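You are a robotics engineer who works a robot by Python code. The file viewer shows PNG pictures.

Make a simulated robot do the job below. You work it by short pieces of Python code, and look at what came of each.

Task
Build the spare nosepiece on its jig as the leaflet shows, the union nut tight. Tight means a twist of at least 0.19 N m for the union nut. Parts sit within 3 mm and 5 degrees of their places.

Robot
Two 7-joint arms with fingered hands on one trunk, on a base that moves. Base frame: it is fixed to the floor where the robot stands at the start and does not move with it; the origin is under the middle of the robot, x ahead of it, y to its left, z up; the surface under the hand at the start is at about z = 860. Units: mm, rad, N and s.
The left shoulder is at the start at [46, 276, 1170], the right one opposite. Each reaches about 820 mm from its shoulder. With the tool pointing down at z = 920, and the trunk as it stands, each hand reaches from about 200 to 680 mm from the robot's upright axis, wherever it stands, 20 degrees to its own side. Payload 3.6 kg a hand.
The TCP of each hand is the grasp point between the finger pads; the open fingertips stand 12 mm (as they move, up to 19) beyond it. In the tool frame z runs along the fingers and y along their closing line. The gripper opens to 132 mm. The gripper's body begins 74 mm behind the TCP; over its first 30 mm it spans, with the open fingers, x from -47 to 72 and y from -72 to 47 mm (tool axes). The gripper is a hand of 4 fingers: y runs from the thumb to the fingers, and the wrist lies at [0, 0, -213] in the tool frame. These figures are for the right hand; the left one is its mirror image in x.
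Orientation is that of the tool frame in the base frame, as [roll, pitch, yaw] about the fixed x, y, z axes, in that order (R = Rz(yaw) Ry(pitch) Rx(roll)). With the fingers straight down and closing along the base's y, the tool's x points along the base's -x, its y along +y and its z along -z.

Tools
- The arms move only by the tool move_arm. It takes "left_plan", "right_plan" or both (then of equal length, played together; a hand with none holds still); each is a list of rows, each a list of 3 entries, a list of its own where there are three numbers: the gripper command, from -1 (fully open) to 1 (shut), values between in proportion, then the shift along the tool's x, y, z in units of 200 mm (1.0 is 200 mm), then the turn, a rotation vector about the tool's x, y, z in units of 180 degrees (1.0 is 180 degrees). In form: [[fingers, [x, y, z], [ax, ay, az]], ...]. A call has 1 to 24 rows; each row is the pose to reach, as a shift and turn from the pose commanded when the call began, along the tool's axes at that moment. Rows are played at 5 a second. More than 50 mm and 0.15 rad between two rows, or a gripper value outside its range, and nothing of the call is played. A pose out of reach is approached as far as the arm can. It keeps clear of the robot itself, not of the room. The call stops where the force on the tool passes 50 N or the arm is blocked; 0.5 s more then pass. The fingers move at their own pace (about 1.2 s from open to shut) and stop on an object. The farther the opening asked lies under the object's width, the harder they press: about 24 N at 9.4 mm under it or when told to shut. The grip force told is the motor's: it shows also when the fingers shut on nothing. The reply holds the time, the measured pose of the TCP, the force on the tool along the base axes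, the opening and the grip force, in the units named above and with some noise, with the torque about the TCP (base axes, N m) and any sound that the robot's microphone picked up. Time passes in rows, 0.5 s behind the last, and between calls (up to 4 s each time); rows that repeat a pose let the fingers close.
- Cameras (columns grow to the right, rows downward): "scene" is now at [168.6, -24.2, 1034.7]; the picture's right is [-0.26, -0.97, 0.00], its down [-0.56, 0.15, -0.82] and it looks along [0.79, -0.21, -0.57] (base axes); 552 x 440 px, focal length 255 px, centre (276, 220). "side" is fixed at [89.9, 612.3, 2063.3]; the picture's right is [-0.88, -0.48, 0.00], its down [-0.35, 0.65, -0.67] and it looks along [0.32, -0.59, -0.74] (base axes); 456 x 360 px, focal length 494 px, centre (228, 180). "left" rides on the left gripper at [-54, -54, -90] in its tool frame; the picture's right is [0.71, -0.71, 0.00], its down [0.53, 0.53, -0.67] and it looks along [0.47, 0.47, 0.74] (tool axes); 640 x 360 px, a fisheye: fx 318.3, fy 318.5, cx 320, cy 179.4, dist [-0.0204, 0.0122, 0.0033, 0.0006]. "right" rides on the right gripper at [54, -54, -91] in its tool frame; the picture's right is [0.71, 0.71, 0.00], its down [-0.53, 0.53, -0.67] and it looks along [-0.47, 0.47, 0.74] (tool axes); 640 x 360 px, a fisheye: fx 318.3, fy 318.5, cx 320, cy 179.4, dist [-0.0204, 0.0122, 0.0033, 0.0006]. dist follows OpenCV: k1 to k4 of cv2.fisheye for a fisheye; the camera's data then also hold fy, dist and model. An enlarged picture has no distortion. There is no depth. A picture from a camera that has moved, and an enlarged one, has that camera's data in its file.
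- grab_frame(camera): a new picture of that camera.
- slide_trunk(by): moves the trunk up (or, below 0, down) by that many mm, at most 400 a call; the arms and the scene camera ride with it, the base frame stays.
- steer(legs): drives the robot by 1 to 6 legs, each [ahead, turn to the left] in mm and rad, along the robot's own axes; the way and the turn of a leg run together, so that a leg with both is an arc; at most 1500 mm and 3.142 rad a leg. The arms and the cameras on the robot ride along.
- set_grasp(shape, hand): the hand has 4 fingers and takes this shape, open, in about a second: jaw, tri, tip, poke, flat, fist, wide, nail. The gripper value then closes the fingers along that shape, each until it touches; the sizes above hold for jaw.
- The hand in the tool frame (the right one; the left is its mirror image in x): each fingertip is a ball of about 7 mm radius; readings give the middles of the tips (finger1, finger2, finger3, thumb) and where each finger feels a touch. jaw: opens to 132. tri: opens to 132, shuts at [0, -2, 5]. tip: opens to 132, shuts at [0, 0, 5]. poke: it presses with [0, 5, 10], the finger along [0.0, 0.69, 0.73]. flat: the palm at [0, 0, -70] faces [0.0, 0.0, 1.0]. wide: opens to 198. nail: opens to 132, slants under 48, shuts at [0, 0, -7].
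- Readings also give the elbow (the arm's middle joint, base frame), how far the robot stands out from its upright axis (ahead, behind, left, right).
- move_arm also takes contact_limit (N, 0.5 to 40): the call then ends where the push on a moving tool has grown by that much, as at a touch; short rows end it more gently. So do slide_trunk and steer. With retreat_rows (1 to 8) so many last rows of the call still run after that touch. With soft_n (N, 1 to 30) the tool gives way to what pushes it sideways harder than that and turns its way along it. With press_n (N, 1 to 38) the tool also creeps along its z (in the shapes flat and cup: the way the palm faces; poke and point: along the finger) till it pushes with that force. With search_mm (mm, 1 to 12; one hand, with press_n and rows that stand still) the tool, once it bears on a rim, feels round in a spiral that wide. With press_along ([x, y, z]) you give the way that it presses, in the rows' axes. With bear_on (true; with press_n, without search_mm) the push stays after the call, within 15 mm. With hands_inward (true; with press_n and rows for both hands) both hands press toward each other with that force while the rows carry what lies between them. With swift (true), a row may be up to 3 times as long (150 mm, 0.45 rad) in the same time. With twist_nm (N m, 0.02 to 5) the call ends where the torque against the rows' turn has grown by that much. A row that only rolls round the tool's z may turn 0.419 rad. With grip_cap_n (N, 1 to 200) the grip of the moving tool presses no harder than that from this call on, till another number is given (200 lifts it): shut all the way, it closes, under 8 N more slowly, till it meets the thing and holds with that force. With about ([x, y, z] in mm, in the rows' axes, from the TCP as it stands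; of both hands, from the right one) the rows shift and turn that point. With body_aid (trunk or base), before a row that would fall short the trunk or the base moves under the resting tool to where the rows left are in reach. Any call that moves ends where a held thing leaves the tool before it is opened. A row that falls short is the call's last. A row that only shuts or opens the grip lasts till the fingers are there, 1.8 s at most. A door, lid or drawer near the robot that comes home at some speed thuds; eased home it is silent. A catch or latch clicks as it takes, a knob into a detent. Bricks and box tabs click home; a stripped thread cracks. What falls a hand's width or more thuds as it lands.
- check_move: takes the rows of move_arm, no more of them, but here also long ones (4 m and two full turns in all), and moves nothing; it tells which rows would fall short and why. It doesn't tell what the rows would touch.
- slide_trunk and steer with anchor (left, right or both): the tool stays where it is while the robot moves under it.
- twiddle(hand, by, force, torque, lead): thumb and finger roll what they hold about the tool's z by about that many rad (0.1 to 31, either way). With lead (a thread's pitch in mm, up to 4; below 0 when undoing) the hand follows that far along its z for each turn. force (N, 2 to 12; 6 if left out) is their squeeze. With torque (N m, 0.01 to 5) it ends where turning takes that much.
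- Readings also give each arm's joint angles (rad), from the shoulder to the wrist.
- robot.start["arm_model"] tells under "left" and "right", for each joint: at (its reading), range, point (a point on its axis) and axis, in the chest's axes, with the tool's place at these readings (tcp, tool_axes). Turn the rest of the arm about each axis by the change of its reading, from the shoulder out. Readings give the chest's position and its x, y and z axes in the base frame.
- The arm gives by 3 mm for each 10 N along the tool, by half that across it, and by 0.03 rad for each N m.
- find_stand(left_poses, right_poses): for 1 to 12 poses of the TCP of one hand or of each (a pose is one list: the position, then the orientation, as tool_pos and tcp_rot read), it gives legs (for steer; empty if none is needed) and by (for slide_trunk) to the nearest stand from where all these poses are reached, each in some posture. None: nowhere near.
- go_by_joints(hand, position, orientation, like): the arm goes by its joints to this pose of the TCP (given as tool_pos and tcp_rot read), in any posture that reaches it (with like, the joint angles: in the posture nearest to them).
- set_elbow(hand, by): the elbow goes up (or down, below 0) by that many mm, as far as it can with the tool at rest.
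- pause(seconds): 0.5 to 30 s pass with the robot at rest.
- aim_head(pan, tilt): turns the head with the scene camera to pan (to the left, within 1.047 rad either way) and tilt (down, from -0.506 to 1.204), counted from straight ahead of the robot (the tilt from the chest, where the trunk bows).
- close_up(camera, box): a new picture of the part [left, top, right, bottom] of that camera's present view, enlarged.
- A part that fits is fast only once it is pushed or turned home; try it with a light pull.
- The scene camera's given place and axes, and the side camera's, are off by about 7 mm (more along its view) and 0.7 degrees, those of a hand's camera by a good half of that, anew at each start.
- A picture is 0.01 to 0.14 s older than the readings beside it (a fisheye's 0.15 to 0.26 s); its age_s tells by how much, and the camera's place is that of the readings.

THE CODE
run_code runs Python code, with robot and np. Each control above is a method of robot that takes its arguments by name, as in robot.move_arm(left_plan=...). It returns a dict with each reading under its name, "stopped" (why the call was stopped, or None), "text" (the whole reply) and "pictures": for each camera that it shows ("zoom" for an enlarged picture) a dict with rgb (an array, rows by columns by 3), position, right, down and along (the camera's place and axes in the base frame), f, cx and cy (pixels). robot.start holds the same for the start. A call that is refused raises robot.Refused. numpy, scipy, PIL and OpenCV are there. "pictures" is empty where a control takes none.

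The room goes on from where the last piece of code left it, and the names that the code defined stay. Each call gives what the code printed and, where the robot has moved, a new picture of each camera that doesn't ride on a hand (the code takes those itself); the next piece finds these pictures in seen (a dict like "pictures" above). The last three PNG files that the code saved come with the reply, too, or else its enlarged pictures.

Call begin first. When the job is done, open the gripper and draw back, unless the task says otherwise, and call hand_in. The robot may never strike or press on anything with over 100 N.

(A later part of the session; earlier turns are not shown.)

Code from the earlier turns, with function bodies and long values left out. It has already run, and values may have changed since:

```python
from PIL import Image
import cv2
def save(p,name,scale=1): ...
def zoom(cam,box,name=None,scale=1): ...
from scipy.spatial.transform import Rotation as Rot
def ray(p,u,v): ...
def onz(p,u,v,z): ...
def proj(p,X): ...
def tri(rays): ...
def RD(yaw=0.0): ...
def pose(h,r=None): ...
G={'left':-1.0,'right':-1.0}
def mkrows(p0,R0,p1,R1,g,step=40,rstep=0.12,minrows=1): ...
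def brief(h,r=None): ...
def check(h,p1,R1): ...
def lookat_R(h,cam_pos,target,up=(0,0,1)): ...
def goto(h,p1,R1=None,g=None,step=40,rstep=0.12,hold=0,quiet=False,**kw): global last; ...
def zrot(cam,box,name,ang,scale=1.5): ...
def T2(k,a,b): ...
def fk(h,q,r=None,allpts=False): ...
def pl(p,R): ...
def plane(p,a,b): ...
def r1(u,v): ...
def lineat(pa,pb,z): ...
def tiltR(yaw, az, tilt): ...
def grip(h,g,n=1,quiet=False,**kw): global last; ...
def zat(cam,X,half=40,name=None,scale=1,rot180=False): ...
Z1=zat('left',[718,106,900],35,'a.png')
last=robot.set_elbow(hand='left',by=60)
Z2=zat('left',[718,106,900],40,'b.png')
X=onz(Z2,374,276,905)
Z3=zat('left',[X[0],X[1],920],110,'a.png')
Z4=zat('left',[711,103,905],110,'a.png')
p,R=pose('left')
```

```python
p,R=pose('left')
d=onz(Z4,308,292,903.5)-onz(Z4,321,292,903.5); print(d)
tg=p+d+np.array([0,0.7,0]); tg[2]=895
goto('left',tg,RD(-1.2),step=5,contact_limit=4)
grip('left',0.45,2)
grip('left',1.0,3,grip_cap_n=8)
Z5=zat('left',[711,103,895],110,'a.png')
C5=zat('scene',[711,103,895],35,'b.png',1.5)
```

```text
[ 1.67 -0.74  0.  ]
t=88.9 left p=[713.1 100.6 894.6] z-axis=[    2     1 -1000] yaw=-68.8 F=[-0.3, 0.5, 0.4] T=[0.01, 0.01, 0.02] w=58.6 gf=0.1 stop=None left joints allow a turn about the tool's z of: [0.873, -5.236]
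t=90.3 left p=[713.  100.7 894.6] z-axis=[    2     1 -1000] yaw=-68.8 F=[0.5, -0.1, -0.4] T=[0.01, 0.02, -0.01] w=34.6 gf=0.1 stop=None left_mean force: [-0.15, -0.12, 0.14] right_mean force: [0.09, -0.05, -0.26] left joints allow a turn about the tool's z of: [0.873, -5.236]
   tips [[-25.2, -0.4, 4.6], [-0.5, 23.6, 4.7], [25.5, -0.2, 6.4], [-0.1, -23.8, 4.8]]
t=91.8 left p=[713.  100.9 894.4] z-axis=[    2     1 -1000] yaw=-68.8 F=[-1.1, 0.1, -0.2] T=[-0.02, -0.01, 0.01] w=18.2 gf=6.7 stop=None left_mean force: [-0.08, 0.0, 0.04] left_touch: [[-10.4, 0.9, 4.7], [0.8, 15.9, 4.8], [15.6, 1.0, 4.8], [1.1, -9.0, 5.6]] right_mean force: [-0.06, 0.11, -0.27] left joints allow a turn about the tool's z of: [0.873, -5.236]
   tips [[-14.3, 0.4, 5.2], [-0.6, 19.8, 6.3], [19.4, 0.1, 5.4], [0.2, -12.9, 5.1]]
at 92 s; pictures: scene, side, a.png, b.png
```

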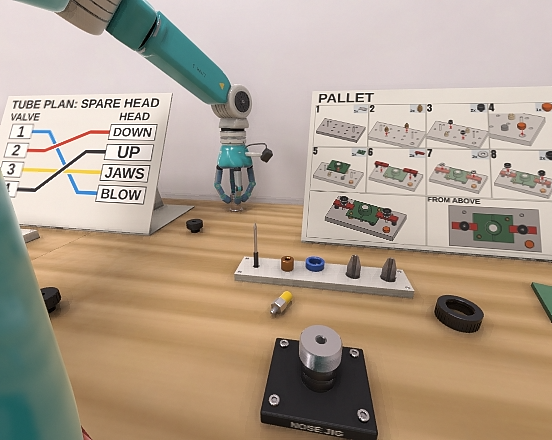

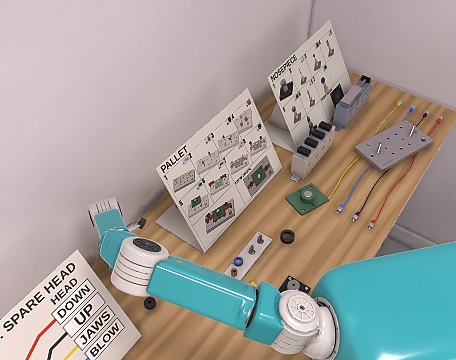

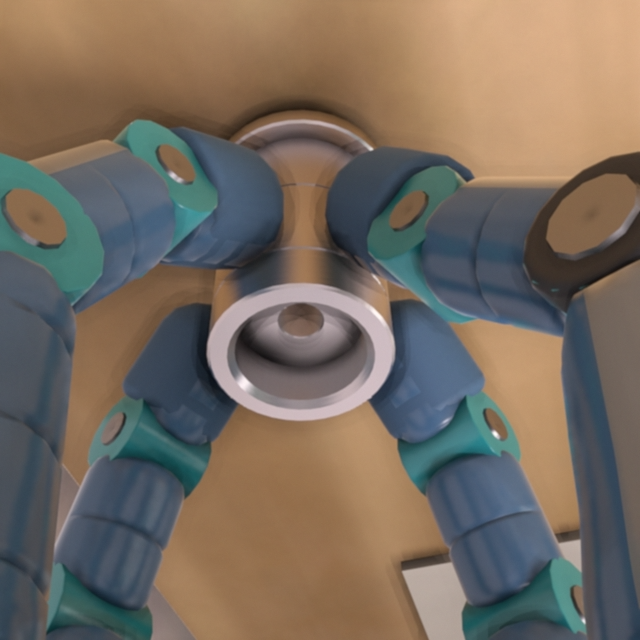

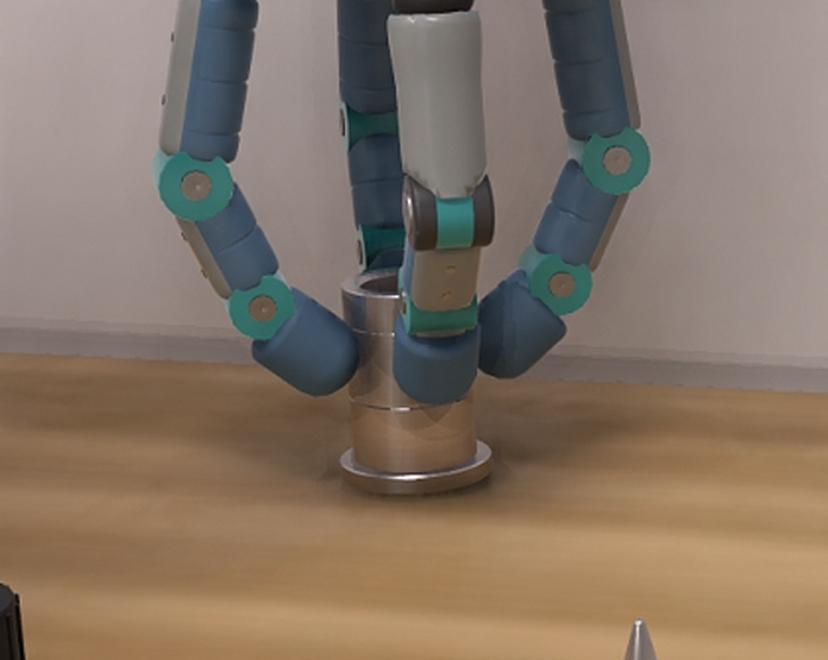

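```python
p,R=pose('left')
goto('left',p+[0,0,25],R,step=5,grip_cap_n=12)
goto('left',p+[-10,0,110],R,step=15,hold=3)
print(last['left_elbow'])
C6=zat('scene',p+[-10,0,105],35,'b.png',1.5)
```

```text
t=93.3 left p=[713.5 103.2 919.8] z-axis=[    0    -3 -1000] yaw=-68.5 F=[-0.1, 0.7, 0.4] T=[-0.02, 0.01, -0.01] w=17.7 gf=12.3 stop=None left_touch: [[-9.9, 0.9, 5.1], [1.7, 15.1, 4.9], [15.4, 1.2, 5.2], [0.5, -9.2, 4.8]] left joints allow a turn about the tool's z of: [0.873, -5.236]
t=95.6 left p=[ 703.4   99.1 1003.3] z-axis=[    0    -2 -1000] yaw=-69.0 F=[-0.6, 0.6, 0.5] T=[-0.02, 0.01, 0.01] w=17.3 gf=12.5 stop=None left_mean force: [0.19, -0.05, -0.26] left_touch: [[-9.2, 1.1, 6.0], [1.6, 16.9, 5.1], [14.8, 0.9, 5.0], [1.1, -8.8, 5.7]] right_mean force: [0.1, -0.15, 0.04] left joints allow a turn about the tool's z of: [0.873, -5.061]
[471.8, 268.1, 1273.2]
at 96 s; pictures: scene, side, b.png
```

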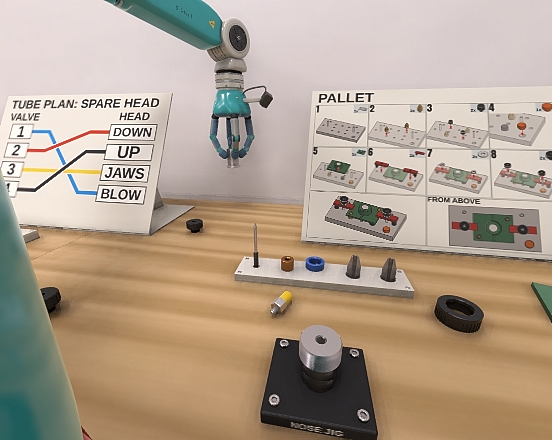

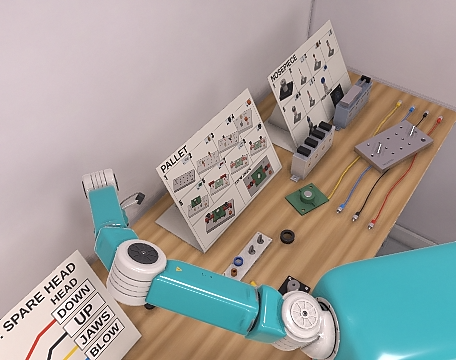

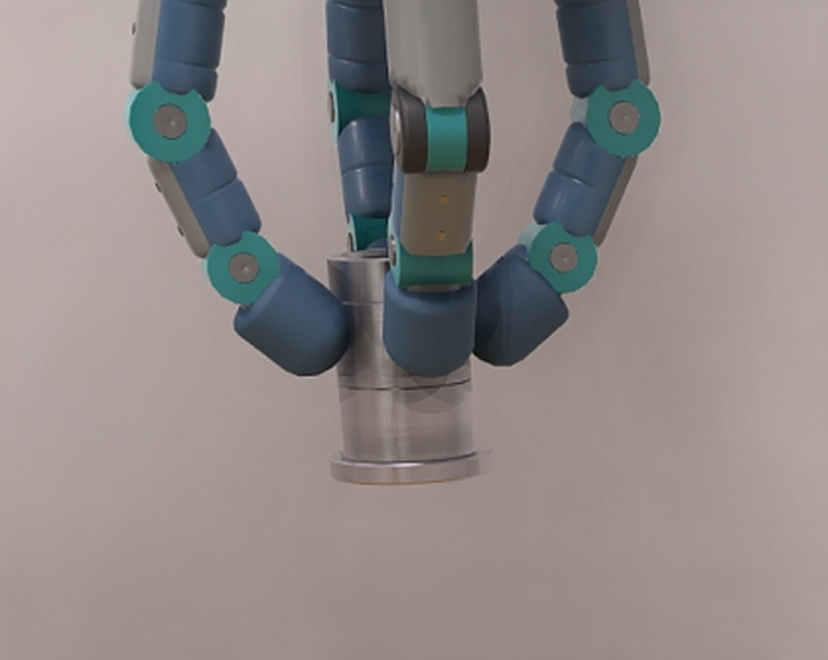

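```python
goto('left',[560,60,1040],RD(-1.2),step=25)
goto('left',[440,-20,1080],RD(-1.0),step=25)
last=robot.steer(legs=[[0,0.846]]); print(last['robot x, y, heading'],last['stopped'])
x=last['robot x, y, heading'][0]
last=robot.steer(legs=[[float(-105-x),0]]); print(last['robot x, y, heading'],last['stopped'])
brief('left');brief('right');print(last['left_joint angles'],last['right_joint angles'])
last=robot.aim_head(pan=0.0,tilt=0.45)
```

```text
t=97.5 left p=[ 558.1   62.4 1039.5] z-axis=[    3    -3 -1000] yaw=-69.0 F=[0.7, -0.4, 0.0] T=[-0.02, 0.0, 0.01] w=17.3 gf=11.8 stop=None left_touch: [[-9.9, 0.2, 4.9], [1.8, 16.1, 4.4], [14.8, 0.4, 5.1], [0.9, -8.3, 5.1]] left joints allow a turn about the tool's z of: [1.396, -4.538]
t=99.2 left p=[ 441.8  -21.7 1080.3] z-axis=[   -6     7 -1000] yaw=-57.0 F=[0.0, -0.1, -0.4] T=[0.02, 0.0, -0.01] w=17.5 gf=11.7 stop=None left_touch: [[-9.7, 1.2, 4.4], [1.0, 16.2, 5.2], [14.5, 1.1, 4.5], [0.9, -8.8, 4.7]] left joints allow a turn about the tool's z of: [2.094, -4.014]
[-47.1, -12.7, 0.017] None
[-105.9, -12.6, 0.018] None
t=104.1 left p=[ 244.6  331.  1079.4] z-axis=[   -6     6 -1000] yaw=-7.4 F=[-0.4, 0.0, -0.4] T=[0.02, 0.01, 0.0] w=18.0 gf=8.4 stop=None left_touch: [[-11.1, 0.7, 4.9], [0.5, 16.4, 5.3], [13.4, 0.9, 4.9], [1.1, -9.8, 5.9]]
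t=104.1 right p=[ 279.9 -384.2 1167.2] z-axis=[    1    -3 -1000] yaw=87.0 F=[-0.6, -0.4, 0.1] T=[-0.02, 0.02, -0.01] w=132.2 gf=0.1 stop=None left_touch: [[-11.1, 0.7, 4.9], [0.5, 16.4, 5.3], [13.4, 0.9, 4.9], [1.1, -9.8, 5.9]]
[2.246, 1.574, -1.988, 2.14, -1.108, 1.431, -0.88] [-0.297, 2.443, 0.527, 1.717, -0.747, 1.496, 0.48]
at 106 s; pictures: scene, side
```

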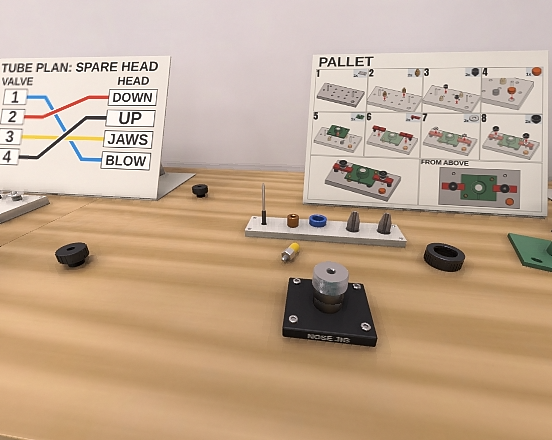

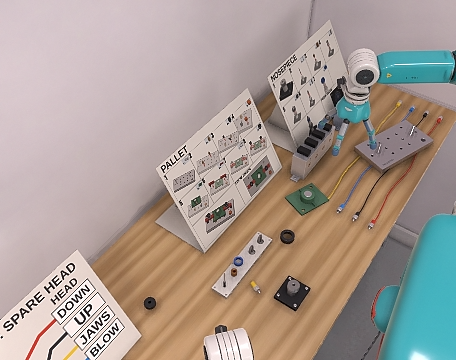

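```python
grip('left',1.0,2,grip_cap_n=12,quiet=True)
goto('left',[370,125,1000],RD(-0.2),step=25)
goto('left',[370,125,908],RD(-0.2),step=12)
C7=zat('scene',[370,125,895],45,'a.png',1.2)
goto('left',[370,125,890],RD(-0.2),step=1.5,contact_limit=2.5)
C8=zat('scene',[370,125,895],45,'b.png',1.2)
```

```text
t=109.3 left p=[370.9 125.  999.4] z-axis=[   -1     1 -1000] yaw=-11.3 F=[0.5, -0.4, -1.0] T=[-0.01, -0.02, 0.0] w=18.2 gf=8.1 stop=None left_touch: [[-11.1, 0.1, 5.3], [1.6, 16.0, 4.8], [14.1, 0.6, 4.7], [1.3, -9.1, 5.9]] left joints allow a turn about the tool's z of: [2.269, -4.189]
t=111.4 left p=[370.3 125.8 907.7] z-axis=[   -2     0 -1000] yaw=-11.8 F=[0.9, -0.2, -0.8] T=[0.01, -0.02, -0.02] w=17.8 gf=8.0 stop=None left_touch: [[-11.5, 1.2, 5.0], [1.3, 16.2, 5.4], [14.1, 0.7, 5.0], [1.1, -9.2, 4.7]] left joints allow a turn about the tool's z of: [2.269, -4.189]
t=114.3 left p=[370.1 123.  895. ] z-axis=[   -3     2 -1000] yaw=-11.3 F=[0.6, -0.5, 0.2] T=[0.0, 0.02, 0.03] w=18.3 gf=8.7 stop=stopped in row 12 (left hand): the force on the tool changed by as much as was asked; the commanded pose now lies on the row's line, as far along as the tool got left_touch: [[-11.5, 0.7, 4.8], [0.6, 16.7, 5.2], [13.6, 0.5, 5.6], [1.5, -8.6, 4.3]] left joints allow a turn about the tool's z of: [2.269, -4.189] stopped in row 12 (left hand): the force on the tool changed by as much as was asked; the commanded pose now lies on the row's line, as far along as the tool got
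at 114 s; pictures: scene, side, a.png, b.png
```

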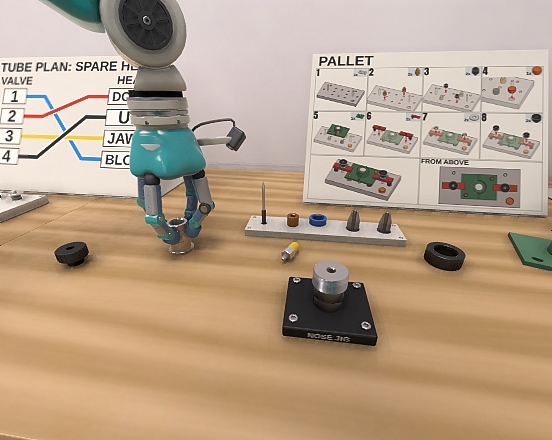

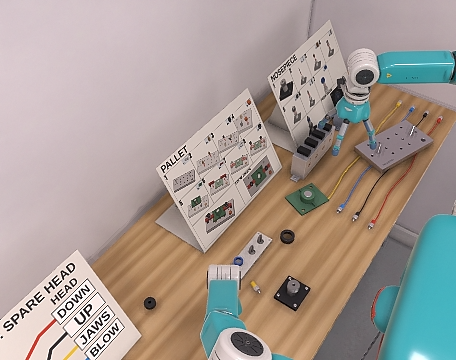

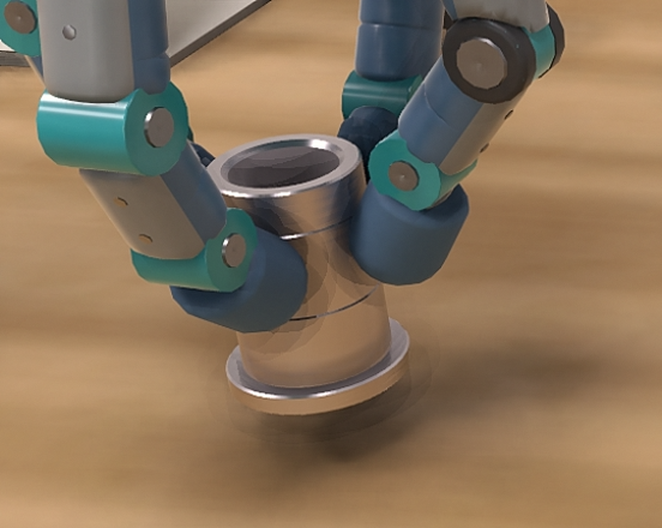

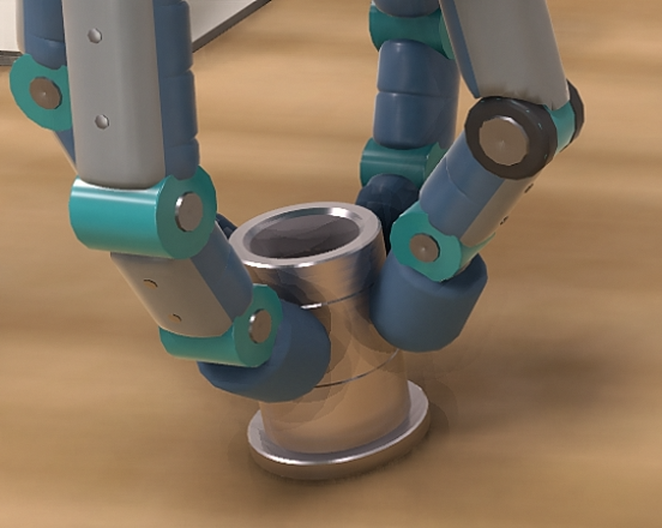

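```python
def brief(h,r=None):
    r=r or last
    p,R=pose(h,r); yaw=np.arctan2(-R[0,1],R[1,1])
    ex=[l for l in r['text'].split('\n') if not any(l.startswith(k) for k in ['time','left_tool','left_tcp','left_contact','left_torque','left_grip','left_grasp','left_shape','left_fingertips','left_joint','left_elbow','right_tool','right_tcp','right_contact','right_torque','right_grip','right_grasp','right_shape','right_fingertips','right_joint','right_elbow','trunk travel','robot x','stands out','chest','head pan','left joints','right joints','stopped',('left' if h=='right' else 'right')+'_'])]
    st=(r['stopped'] or '')[:110]
    print(f"t={r['time']} {h} p={p} tilt={np.round(R[:2,2]*1000).astype(int)} yaw={np.degrees(yaw):.1f} F={r[h+'_contact_force']} T={r[h+'_torque']} w={r[h+'_grip_width']} gf={r[h+'_grasp_force']} j7={r[h+'_joint angles'][6]} {st}",*ex)
grip('left',0.2,3)
p,R=pose('left')
goto('left',p+[0,0,80],R,step=10)
C8=zat('scene',[370,125,885],45,'b.png',1.2)
```

```text
t=116.0 left p=[370.5 123.2 893.8] tilt=[-3  2] yaw=-11.3 F=[0.2, 0.1, -0.1] T=[0.01, -0.01, 0.01] w=51.7 gf=0.0 j7=-0.686  left_mean force: [-0.04, -0.05, 0.64]
   tips [[-32.4, 0.1, 5.3], [0.1, 33.6, 5.8], [33.3, -0.2, 5.1], [0.3, -32.5, 5.6]]
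t=118.0 left p=[369.5 122.6 973.2] tilt=[-3  2] yaw=-11.3 F=[0.1, 0.1, 0.6] T=[0.01, 0.01, 0.0] w=51.7 gf=0.1 j7=-0.724
at 118 s; pictures: scene, side, b.png
```

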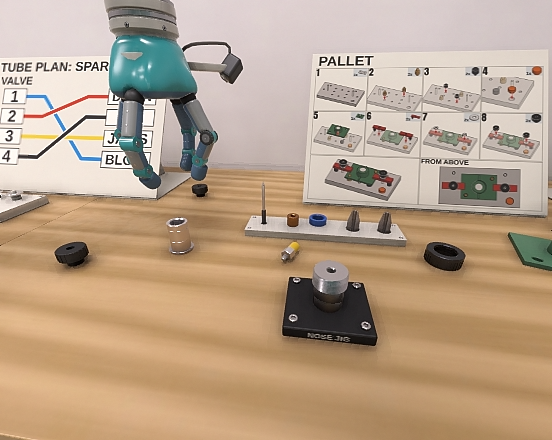

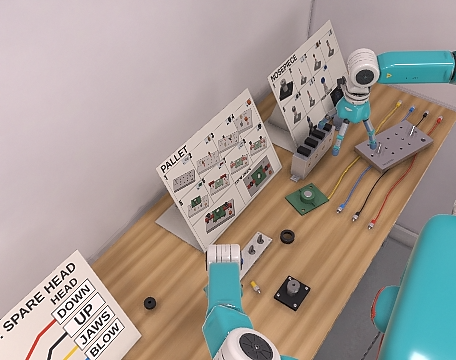

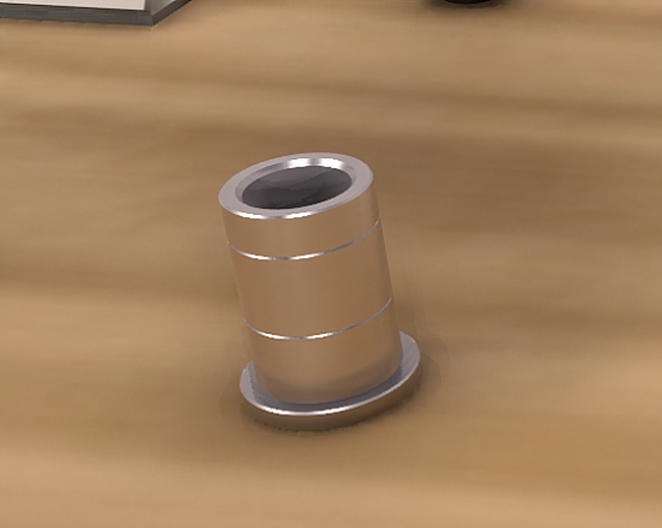

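```python
goto('left',[340,230,1100],RD(-0.2),step=30)
goto('right',[310,-110,1100],RD(1.2),step=30,g=-0.6)
print(last['right_joint angles'],last['right_elbow'])
f=robot.grab_frame(camera='right')['pictures']['right']; save(f,'a.png',1.5)
```

```text
t=119.6 left p=[ 337.7  232.3 1097.5] tilt=[ 1 -3] yaw=-11.4 F=[-0.4, -0.5, -0.3] T=[0.0, 0.02, 0.0] w=51.7 gf=0.1 j7=-0.911 
t=121.5 right p=[ 298.6 -249.  1132.6] tilt=[5 3] yaw=77.7 F=[-0.3, -0.4, 0.4] T=[0.02, 0.01, -0.02] w=105.0 gf=0.0 j7=1.178  right hand out of reach, approached as far as the arm can: row 6 (row 6: joint 2 at its end (1 is at the shoulder); short by 30.0 mm and 0.017 rad)
[-1.093, 2.559, 1.576, 1.731, -1.044, 1.621, 1.178] [111.2, -468.4, 1317.8]
at 122 s; pictures: scene, side, a.png
```

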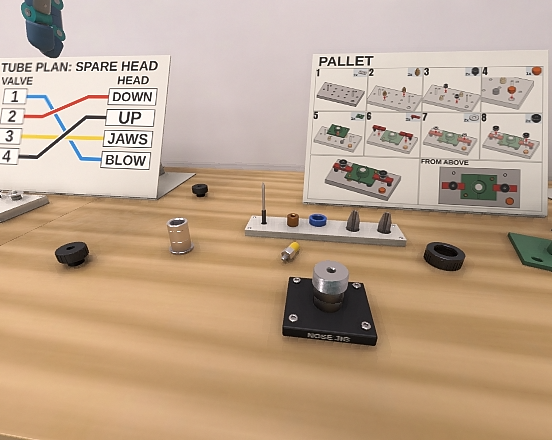

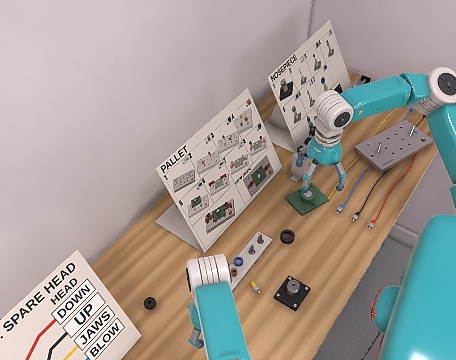

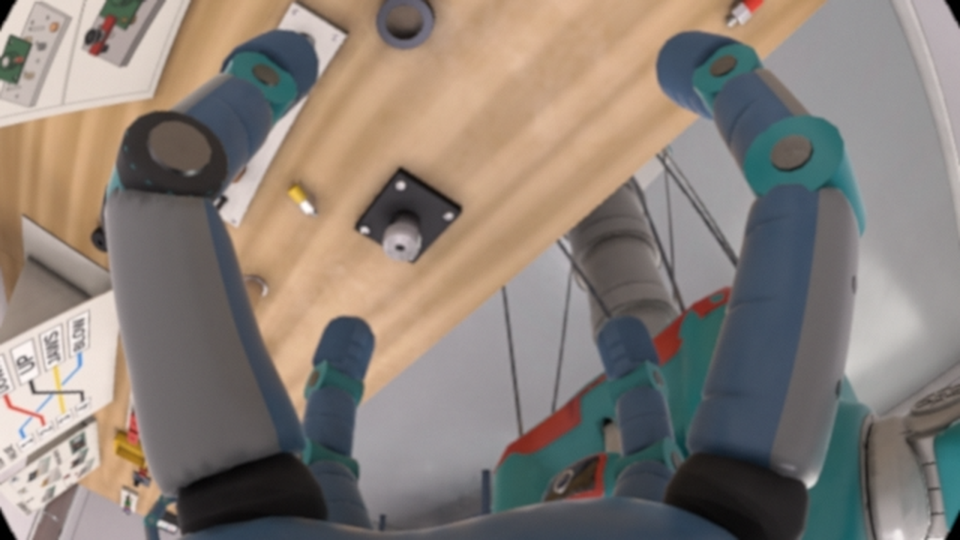

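```python
goto('right',[310,-330,1200],RD(1.3),step=30)
try:
    last=robot.go_by_joints(hand='right',position=[330,-300,1190],orientation=pl([0,0,0],RD(1.3))[3:],like=[1.83,1.09,-1.37,1.6,-1.24,1.79,1.0])
except robot.Refused as e: print(e)
brief('right');print(last['right_joint angles'],last['right_elbow'])
```

```text
t=122.8 right p=[ 306.  -329.7 1203.7] tilt=[1 0] yaw=74.5 F=[-0.3, -0.1, 0.0] T=[0.03, 0.0, -0.01] w=105.0 gf=0.0 j7=0.934 
t=129.3 right p=[ 330.2 -299.4 1190.3] tilt=[-1 -1] yaw=74.5 F=[-0.6, -0.1, -0.3] T=[0.01, 0.01, -0.03] w=105.0 gf=0.1 j7=1.087 
[2.093, 1.297, -1.559, 1.658, -1.025, 1.758, 1.087] [118.4, -487.1, 1336.8]
at 129 s; pictures: scene, side
```

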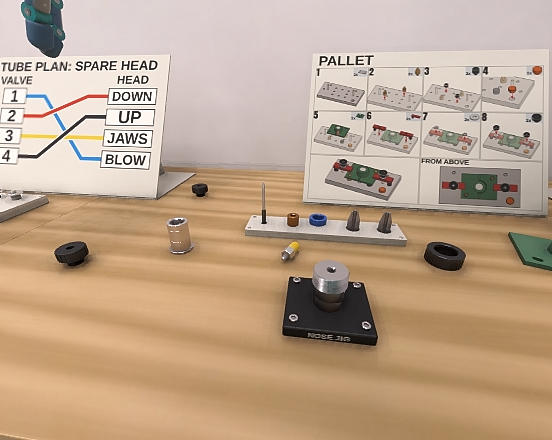

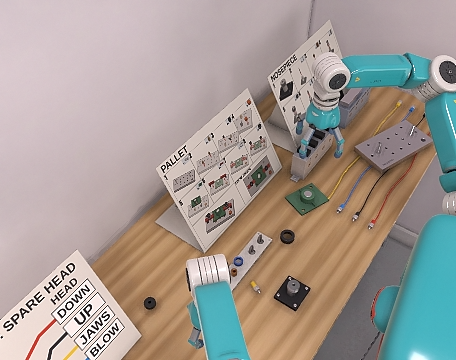

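```python
JIG=np.array([258.4,-54.7,906.])
CAL={'right':[],'left':[]}
def calview(h,p,yaw,tgt):
    goto(h,p,RD(yaw),step=30,quiet=True,hold=1)
    if last['stopped']: print('stopped',last['stopped']); return False
    f=robot.grab_frame(camera=h)['pictures'][h]
    dist=np.linalg.norm(f['position']-tgt)
    z=zat(h,tgt,min(120,62/dist*318)); CAL[h].append(z); brief(h); return True
T=np.array([258,-55,875.])
goto('right',[290,-120,1080],RD(1.3),step=30,g=-1); print(last['right_joint angles'],last['right_elbow'])
for p,yaw in [([258,-55,1030],1.3),([258,-55,960],1.3),([258,-55,960],2.4),([258,-55,960],3.5),([258,-55,1030],3.5),([258,-55,1000],4.6),([290,-100,1000],2.9),([258,-55,1000],0.2)]:
    if not calview('right',p,yaw,T): break
print(last['right_joint angles'],last['right_elbow'])
def sheet(ps,name,n=4,sz=320):
    ims=[np.array(Image.fromarray(p['rgb'] if isinstance(p,dict) else p).resize((sz,int(sz*(p['rgb'] if isinstance(p,dict) else p).shape[0]/(p['rgb'] if isinstance(p,dict) else p).shape[1])),Image.LANCZOS)) for p in ps]
    H=max(i.shape[0] for i in ims)
    ims=[np.pad(i,((0,H-i.shape[0]),(0,0),(0,0))) for i in ims]
    while len(ims)%n: ims.append(np.zeros_like(ims[0]))
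    save(np.vstack([np.hstack(ims[i:i+n]) for i in range(0,len(ims),n)]),name)
sheet(CAL['right'],'a.png')
```

```text
t=131.4 right p=[ 289.2 -120.  1078.1] tilt=[ 0 -6] yaw=74.5 F=[-0.3, 0.0, 0.0] T=[0.02, 0.02, 0.02] w=132.2 gf=0.0 j7=1.597 
[2.037, 0.906, -1.581, 1.888, -1.075, 1.396, 1.597] [193.9, -390.8, 1330.0]
t=132.5 right p=[ 256.9  -55.6 1030.9] tilt=[-2  5] yaw=74.6 F=[-0.1, -0.1, -0.1] T=[0.01, 0.01, -0.02] w=132.2 gf=0.0 j7=1.789 
t=133.4 right p=[260. -54. 963.] tilt=[-4  5] yaw=74.6 F=[1.0, 0.1, -0.5] T=[-0.02, -0.03, -0.05] w=132.2 gf=0.0 j7=1.847 
t=135.8 right p=[259.  -54.5 956.9] tilt=[ 6 -6] yaw=137.3 F=[-0.4, -0.1, 0.6] T=[-0.01, 0.0, 0.01] w=132.2 gf=0.0 j7=0.798 
t=138.1 right p=[258.6 -55.8 961.2] tilt=[ 0 -2] yaw=-159.2 F=[-0.8, 0.2, 0.2] T=[0.03, -0.03, 0.03] w=132.2 gf=0.0 j7=-0.305 
t=139.2 right p=[ 257.   -54.4 1028.2] tilt=[1 8] yaw=-159.9 F=[-0.6, 0.3, -0.3] T=[0.03, -0.02, 0.0] w=132.2 gf=0.0 j7=-0.339 
t=141.5 right p=[ 257.8  -55.8 1002.4] tilt=[-2  0] yaw=-96.3 F=[0.5, -0.8, -0.2] T=[0.01, 0.01, 0.01] w=132.2 gf=0.0 j7=-1.407 
t=144.8 right p=[ 290.6  -99.2 1000.4] tilt=[-1  1] yaw=166.2 F=[0.0, 0.1, 0.3] T=[0.0, 0.01, 0.01] w=132.2 gf=0.0 j7=0.119 
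t=149.7 right p=[259.3 -56.  998.5] tilt=[ 5 -8] yaw=11.4 F=[0.2, 0.0, 0.1] T=[0.02, 0.04, 0.01] w=132.2 gf=0.0 j7=2.843 
[2.157, 0.646, -1.843, 1.929, -1.065, 1.051, 2.843] [206.2, -309.5, 1345.6]
at 150 s; pictures: scene, side, a.png
```

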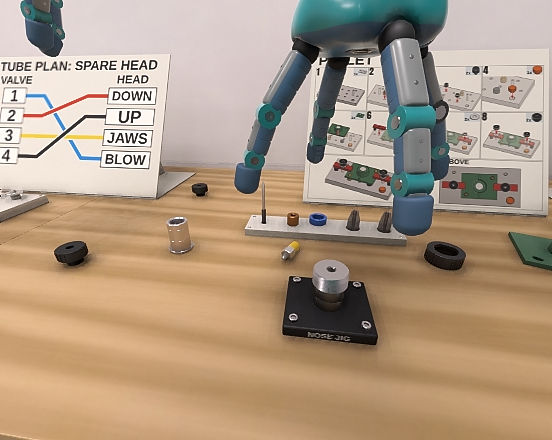

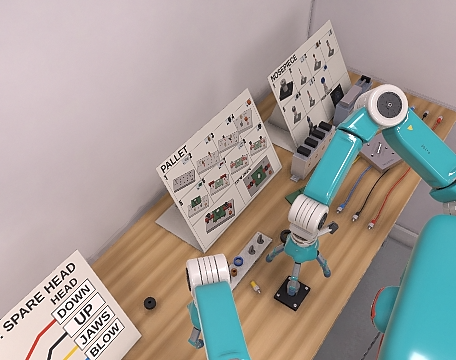

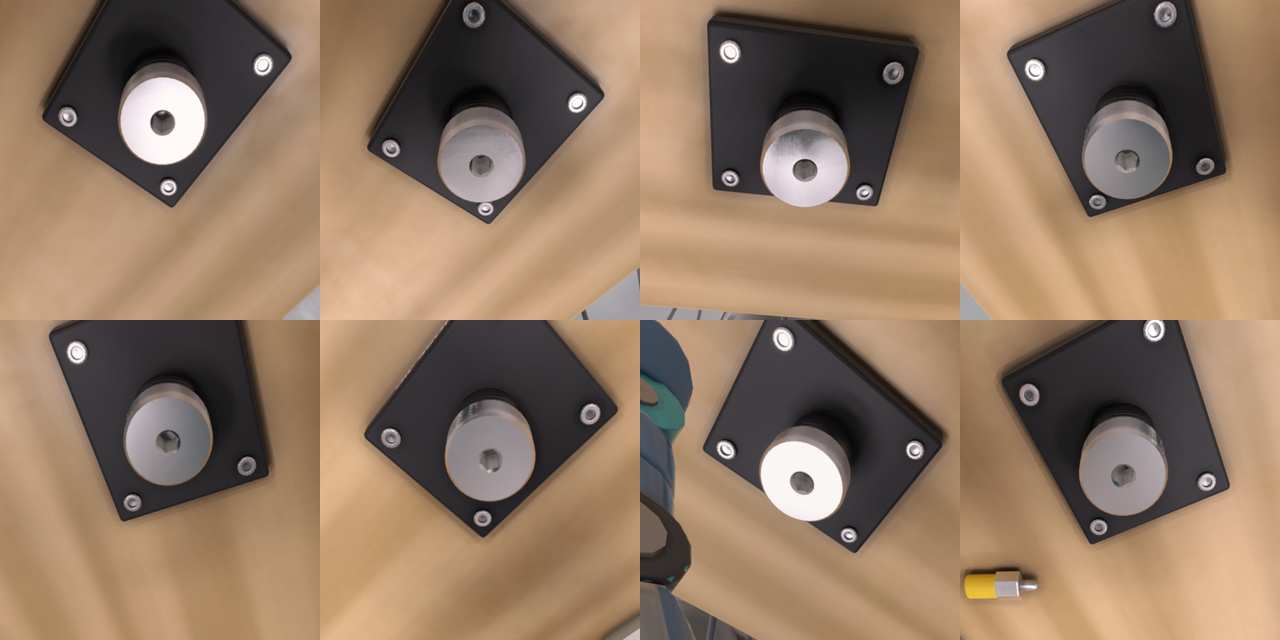

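```python
from scipy.optimize import least_squares
from scipy import ndimage as ndi
def blob(p,uv,rad):
    g=p['rgb'].astype(float).mean(2); H,W=g.shape
    u,v=int(uv[0]),int(uv[1])
    if u<rad*0.8 or v<rad*0.8 or u>W-rad*0.8 or v>H-rad*0.8: return None
    yy,xx=np.mgrid[:H,:W]; m=((xx-u)**2+(yy-v)**2<rad**2)&(g>72)
    m=ndi.binary_fill_holes(ndi.binary_closing(m,iterations=2)); lab,n=ndi.label(m)
    l=lab[v,u]
    if l==0: return None
    pts=np.stack([xx[lab==l],yy[lab==l]],1).astype(np.int32); hull=cv2.convexHull(pts); M=cv2.moments(hull)
    return np.array([M['m10']/M['m00'],M['m01']/M['m00']])+0.5
man=[dict(s=[(67,117),(263,65),(168,187)],h=(162,122)),dict(s=[(70,148),(257,103),(153,15)],h=(161,166)),dict(s=[(90,51),(253,72),(90,178),(224,192)],h=(165,170)),dict(s=[(74,69),(205,13),(245,166)],h=(167,161)),
 dict(s=[(76,32),(246,146),(132,183)],h=(168,122)),dict(s=[(70,118),(270,93),(162,198)],h=(169,140)),dict(s=[(143,19),(86,130),(274,130),(209,215)],h=(162,162)),dict(s=[(69,74),(246,162),(138,206)],h=(163,156))]
DC={'right':np.zeros(6),'left':np.zeros(6),'scene':np.zeros(6)}
def cor(p,x=None):
    h=p['cam']; x=DC[h] if x is None else x
    R=p['tool'][h][1] if h!='scene' else p['headR']
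    D=R@Rot.from_rotvec(x[3:]).as_matrix()@R.T
    q=dict(p); q['position']=p['position']+R@x[:3]
    for k in('right','down','along'): q[k]=D@p[k]
    return q
obs=[]
for p,m in zip(CAL['right'],man):
    for s in m['s']:
        b=blob(p,np.array(s)*2,28)
        if b is None: continue
        X=onz(p,*b,871); i=int(X[0]>258)*2+int(X[1]>-55); obs.append((p,i,b))
    obs.append((p,4,np.array(m['h'])*2.))
P0=np.array([[228,-85,871],[228,-25,871],[288,-85,871],[288,-25,871],[258,-55,906.]])
def res(x):
    P=x[6:].reshape(-1,3); out=[]
    for p,i,b in obs:
        q=cor(p,x[:6]); out+=list((proj(q,P[i])-b)/q['f']*np.linalg.norm(P[i]-q['position'])*(0.6 if i==4 else 1))
    return np.r_[out,x[:3]*0.01,x[3:6]*5]
s=least_squares(res,np.r_[np.zeros(6),P0.ravel()],loss='soft_l1',f_scale=0.3)
print(s.x[:3],s.x[3:6]*1000);print(s.x[6:].reshape(-1,3)); print(res(s.x)[:-6].reshape(-1,2).T, np.sqrt(np.mean(res(s.x)[:-6]**2)))
J=s.jac; print(np.sqrt(np.diag(np.linalg.inv(J.T@J)))*0.15)
```

```text
[-5.34 -0.38 -7.85] [ -6.02 -10.67 -31.8 ]
[[230.62 -82.36 887.84]
 [236.28 -21.06 891.28]
 [282.73 -86.66 885.9 ]
 [287.07 -24.1  884.83]
 [259.05 -53.4  921.24]]
[[ 0.38 -0.07 -0.32 -0.02  0.22  0.16 -0.22  0.   -0.23  0.   -1.82 -1.75 -0.47  2.01  1.54 -0.96  0.12  0.24 -0.1  -0.21 -0.16  0.26  0.12 -0.68
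   0.59 -1.8  -0.12 -0.07  1.48  0.07 -0.21  1.31  3.04  0.51]
 [-0.78 -0.54  0.27 -0.18  3.53  4.01  3.39  2.21 -2.75 -0.41 -0.68  0.   -0.71 -0.24 -0.02  1.1  -0.17  1.92 -0.1   0.6   0.33 -0.03  0.97  0.33
   0.5   0.09  3.51 -2.34 -0.14  0.2  -0.24 -1.62 -2.26 -0.99]] 1.3285320112293737
[0.5  0.47 9.79 0.   0.   0.   0.12 0.16 9.78 0.21 0.2  9.72 0.14 0.12 9.84 0.21 0.19 9.74 0.13 0.15 9.72]
at 150 s; pictures: none, as the robot has not moved
```

```python
ims=[]
for p in CAL['right']:
    im=p['rgb'].copy()
    for pp,i,b in obs:
        if pp is p:
            cv2.drawMarker(im,(int(b[0]),int(b[1])),(255,0,0),cv2.MARKER_CROSS,20,2); cv2.putText(im,str(i),(int(b[0])+15,int(b[1])),0,1,(0,255,0),2)
    ims.append(im)
    pt,Rt=p['tool']['right']
    print(Rt.T@(p['position']-pt),p['f'],p['cx'],p['cy'],p['age_s'],Rt.T@p['along'],Rt.T@p['right'],np.linalg.norm(p['along']))
sheet(ims,'a.png')
```

```text
[ 52.67 -53.73 -91.01] 1127.9 320.1 734.1 0.201 [-0.47  0.47  0.74] [0.71 0.71 0.  ] 0.9999357229342294
[ 55.42 -53.93 -89.33] 847.6 310.8 567.7 0.189 [-0.47  0.47  0.74] [0.71 0.71 0.  ] 1.0000144898950214
[ 53.57 -51.24 -92.1 ] 830.4 330.4 557.8 0.184 [-0.47  0.47  0.74] [ 0.71  0.71 -0.  ] 1.0000181848346559
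[ 52.59 -53.23 -91.24] 843.1 323.8 564.7 0.195 [-0.47  0.47  0.74] [ 0.71  0.71 -0.  ] 1.0000017649984425
[ 53.8  -54.24 -91.83] 1121.8 308.6 731.6 0.201 [-0.47  0.47  0.74] [0.71 0.71 0.  ] 1.000069107612069
[ 54.62 -54.06 -91.41] 1022.5 317.3 669.5 0.179 [-0.47  0.47  0.74] [ 0.71  0.71 -0.  ] 1.000031329509231
[ 53.53 -53.81 -91.22] 962.7 603.7 680.2 0.194 [-0.47  0.47  0.74] [0.71 0.71 0.  ] 1.0000590582560611
[ 53.99 -54.2  -92.2 ] 1008.8 304.0 662.8 0.185 [-0.47  0.47  0.74] [0.71 0.71 0.  ] 0.9999362129656071
at 150 s; pictures: a.png
```

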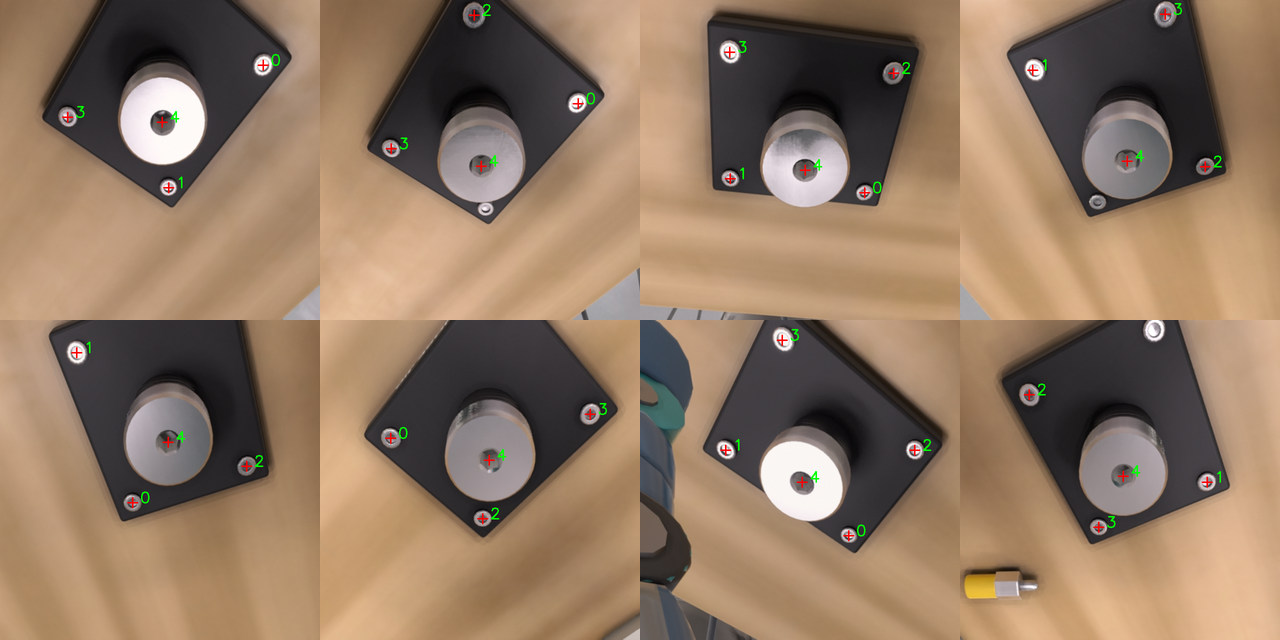

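```python
def rel(h,d,n=1,hold=0,rv=(0,0,0),quiet=True,**kw):
    # shift by d (base axes, mm) and turn by rv (base axes) from the commanded pose
    global last
    p,R=pose(h); dp=R.T@np.array(d,float); r=R.T@np.array(rv,float)
    rows=[[float(G[h]),list(map(float,dp*(i+1)/n/200)),list(map(float,r*(i+1)/n/np.pi))] for i in range(n)]
    rows+= [rows[-1]]*hold
    last=robot.move_arm(**{h+'_plan':rows},**kw)
    if not quiet: brief(h)
    return last
def P(h='right'):
    p,R=pose(h); return f"{last['time']:.1f} {p} {np.round(R[:2,2]*1000)}"
goto('right',[258,-55,1000],RD(1.5),step=30,quiet=True); print(P())
for i in range(4): last=robot.pause(seconds=0.5); print('  ',P())
for d,n in [([0,0,-40],2),([0,0,20],4),([3,0,0],1),([-1,0,0],1),([-1,0,0],1),([0,1,0],1),([0,-1,0],1),([0,0,-2],1)]:
    rel('right',d,n); print(d,P())
    for i in range(2): last=robot.pause(seconds=0.5); print('      ',P())
```

```text
152.3 [ 257.1  -55.4 1000.3] [-3.  8.]
   152.8 [ 257.1  -55.7 1000.3] [-3.  2.]
   153.3 [ 257.1  -55.6 1000.3] [-3.  2.]
   153.8 [ 257.   -55.6 1000.3] [-3.  2.]
   154.3 [ 257.1  -55.6 1000.3] [-3.  2.]
[0, 0, -40] 155.1 [255.8 -55.5 959.2] [-3.  2.]
       155.6 [256.2 -56.1 961. ] [-3.  2.]
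       156.1 [256.3 -56.2 961.1] [-3.  2.]
[0, 0, 20] 157.3 [254.7 -57.5 980.6] [-3.  2.]
       157.8 [254.9 -57.4 980.5] [-3.  2.]
       158.3 [254.8 -57.4 980.4] [-3.  2.]
[3, 0, 0] 159.0 [256.9 -55.8 979.9] [-3.  2.]
       159.5 [257.1 -56.  979.8] [-3.  2.]
       160.0 [257.2 -55.9 979.9] [-3.  2.]
[-1, 0, 0] 160.4 [257.1 -56.3 980.2] [-3.  2.]
       160.9 [257.2 -56.2 980.3] [-3.  2.]
       161.4 [257.2 -56.3 980.3] [-3.  2.]
[-1, 0, 0] 162.0 [255.2 -56.3 979.9] [-3.  2.]
       162.5 [255.2 -56.3 980.1] [-3.  2.]
       163.0 [255.2 -56.4 980.1] [-3.  2.]
[0, 1, 0] 163.4 [256.2 -54.5 981.3] [-3.  2.]
       163.9 [256.2 -54.4 981.4] [-3.  2.]
       164.4 [256.2 -54.4 981.4] [-3.  2.]
[0, -1, 0] 164.7 [256.2 -54.4 981.4] [-3.  2.]
       165.2 [256.2 -54.5 981.4] [-3.  2.]
       165.7 [256.2 -54.5 981.4] [-3.  2.]
[0, 0, -2] 166.4 [257.  -54.9 979.1] [-3.  2.]
       166.9 [256.8 -54.9 979. ] [-3.  2.]
       167.4 [256.8 -54.8 979.1] [-3.  2.]
at 167 s; pictures: scene, side
```

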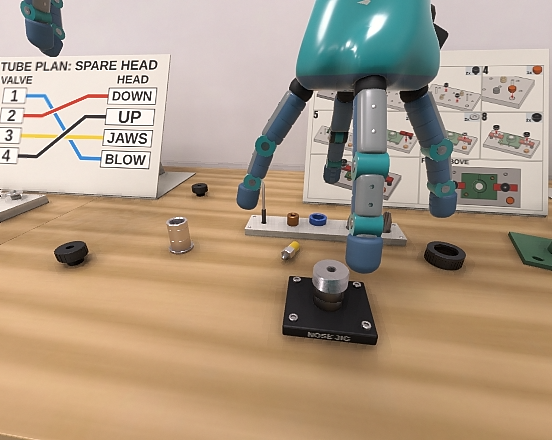

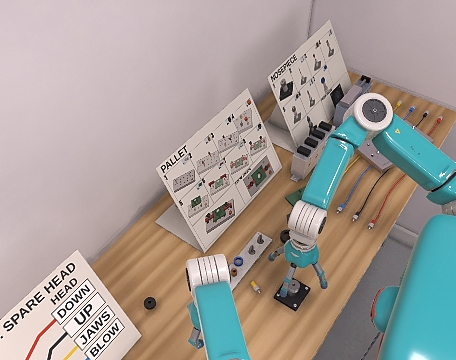

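```python
def settle(s=0.7):
    global last
    last=robot.pause(seconds=s); return last
def calview(h,p,R,tgt):
    goto(h,p,R,step=30,quiet=True)
    if last['stopped']: print('stopped',last['stopped']); return False
    settle(1.0)
    dist=np.linalg.norm(pose(h)[0]+R@[0,0,-91]-tgt)
    z=zat(h,tgt,min(120,66/dist*318)); CAL[h].append(z); return True
CAL['right']=[]
T=np.array([258,-55,880.])
V=[([258,-55,1030],RD(1.3)),([258,-55,955],RD(1.3)),([258,-55,955],RD(2.4)),([258,-55,960],RD(3.5)),([258,-55,1020],RD(3.5)),([258,-55,970],RD(4.6)),([290,-100,980],RD(2.9)),
   ([300,-120,990],tiltR(1.5,2.2,0.35)),([258,-55,980],tiltR(1.5,-1.0,0.3)),([220,-100,970],RD(0.3))]
for p,R in V:
    if not calview('right',p,R,T): break
sheet(CAL['right'],'a.png',n=5,sz=256)
```

```text
at 198 s; pictures: scene, side, a.png
```

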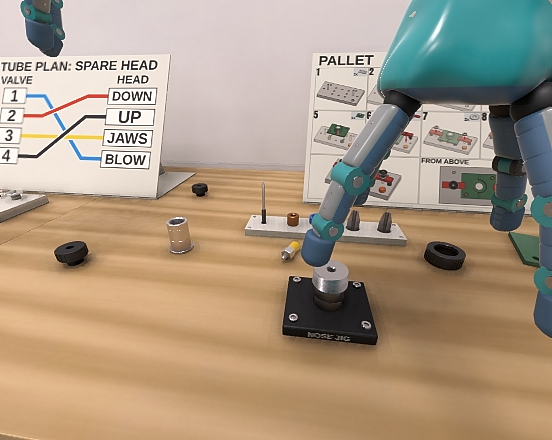

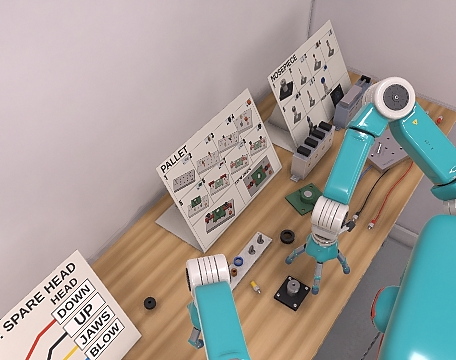

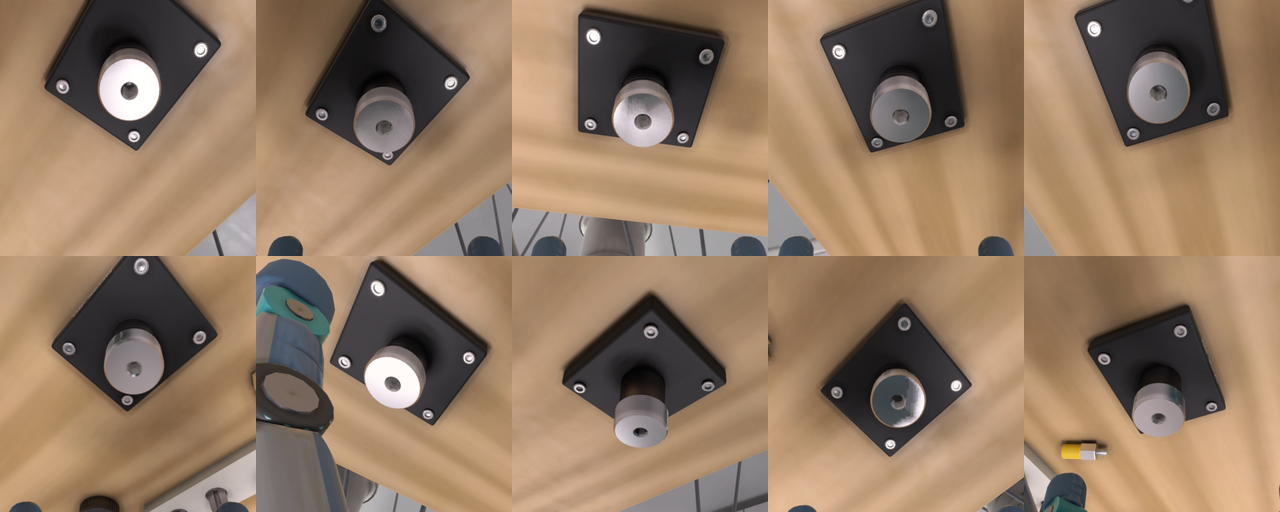

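```python
man=[dict(s=[(62,86),(201,49),(134,136)],h=(129,90)),dict(s=[(66,114),(195,83),(122,23)],h=(127,128)),dict(s=[(81,37),(194,56),(78,125),(171,138)],h=(130,121)),dict(s=[(70,51),(161,18),(183,121),(109,143)],h=(133,117)),dict(s=[(70,29),(189,109),(109,133)],h=(134,93)),
 dict(s=[(69,92),(199,81),(127,144),(141,11)],h=(134,113)),dict(s=[(121,32),(88,105),(213,102),(172,158)],h=(136,127)),dict(s=[(138,76),(68,132),(196,130)],h=(128,176)),dict(s=[(135,68),(68,136),(188,129),(122,188)],h=(130,146)),dict(s=[(80,102),(156,75),(187,150)],h=(134,162))]
obs=[]
for p,m in zip(CAL['right'],man):
    for s in m['s']:
        b=blob(p,np.array(s)*2.5,24)
        if b is None: continue
        X=onz(p,*b,871); i=int(X[0]>258)*2+int(X[1]>-55); obs.append((p,i,b))
    obs.append((p,4,np.array(m['h'])*2.5))
s=least_squares(res,np.r_[np.zeros(6),P0.ravel()],loss='soft_l1',f_scale=0.3)
print(s.x[:3],s.x[3:6]*1000);print(s.x[6:].reshape(-1,3)); 
rr=res(s.x)[:-6].reshape(-1,2)
for p in CAL['right']:
    print(np.array([rr[k] for k,o in enumerate(obs) if o[0] is p]).T.round(1).tolist(), p['tool']['right'][1].T@(p['position']-p['tool']['right'][0]))
print(np.sqrt(np.mean(rr**2)))
J=s.jac; print(np.sqrt(np.diag(np.linalg.inv(J.T@J)))*0.15)
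```

```text
[-5.72  3.47  2.22] [  6.14  -5.6  -11.42]
[[230.11 -81.82 877.26]
 [236.41 -20.39 877.31]
 [281.67 -86.99 876.79]
 [287.92 -25.31 878.21]
 [259.2  -53.69 912.09]]
[[0.1, 0.4, 0.4, 0.1], [0.6, 0.1, 0.1, 0.2]] [ 54.17 -54.05 -91.27]
[[-0.2, 0.5, 0.3, 0.3], [-0.4, -1.0, -1.3, -0.7]] [ 54.45 -53.5  -91.54]
[[-1.3, -0.7, -0.9, -0.6, -0.3], [-0.1, -0.1, 0.1, 0.2, 0.1]] [ 53.64 -52.49 -90.34]
[[0.0, -0.1, -0.1, -0.1, -0.1], [-0.0, 0.1, -0.1, 0.0, -0.2]] [ 53.83 -54.14 -90.91]
[[-0.1, -0.1, -0.2, 0.1], [-1.0, -0.9, -0.7, -0.4]] [ 53.31 -53.44 -91.69]
[[0.4, 0.8, 0.2, 0.4, 0.2], [0.1, 0.4, 1.7, 0.3, -0.0]] [ 54.38 -53.66 -91.48]
[[0.2, -0.1, -0.1, -0.0, 0.2], [0.1, 0.3, 0.2, 0.4, 0.4]] [ 55.14 -54.44 -90.17]
[[-0.4, 0.2, -0.9, -0.2], [0.2, -0.2, -0.7, 0.1]] [ 53.71 -54.4  -89.56]
[[0.7, 0.5, 0.2, 0.7, 0.4], [0.2, 0.4, -0.1, -0.1, -0.2]] [ 53.86 -54.87 -92.36]
[[-1.5, -1.7, -2.1, -0.9], [-0.2, 0.3, -1.2, 0.1]] [ 55.58 -53.88 -90.68]
0.5788519375731115
[0.35 0.31 0.33 0.   0.   0.   0.1  0.1  0.34 0.13 0.13 0.38 0.09 0.08 0.27 0.1  0.11 0.29 0.11 0.12 0.31]
at 198 s; pictures: none, as the robot has not moved
```

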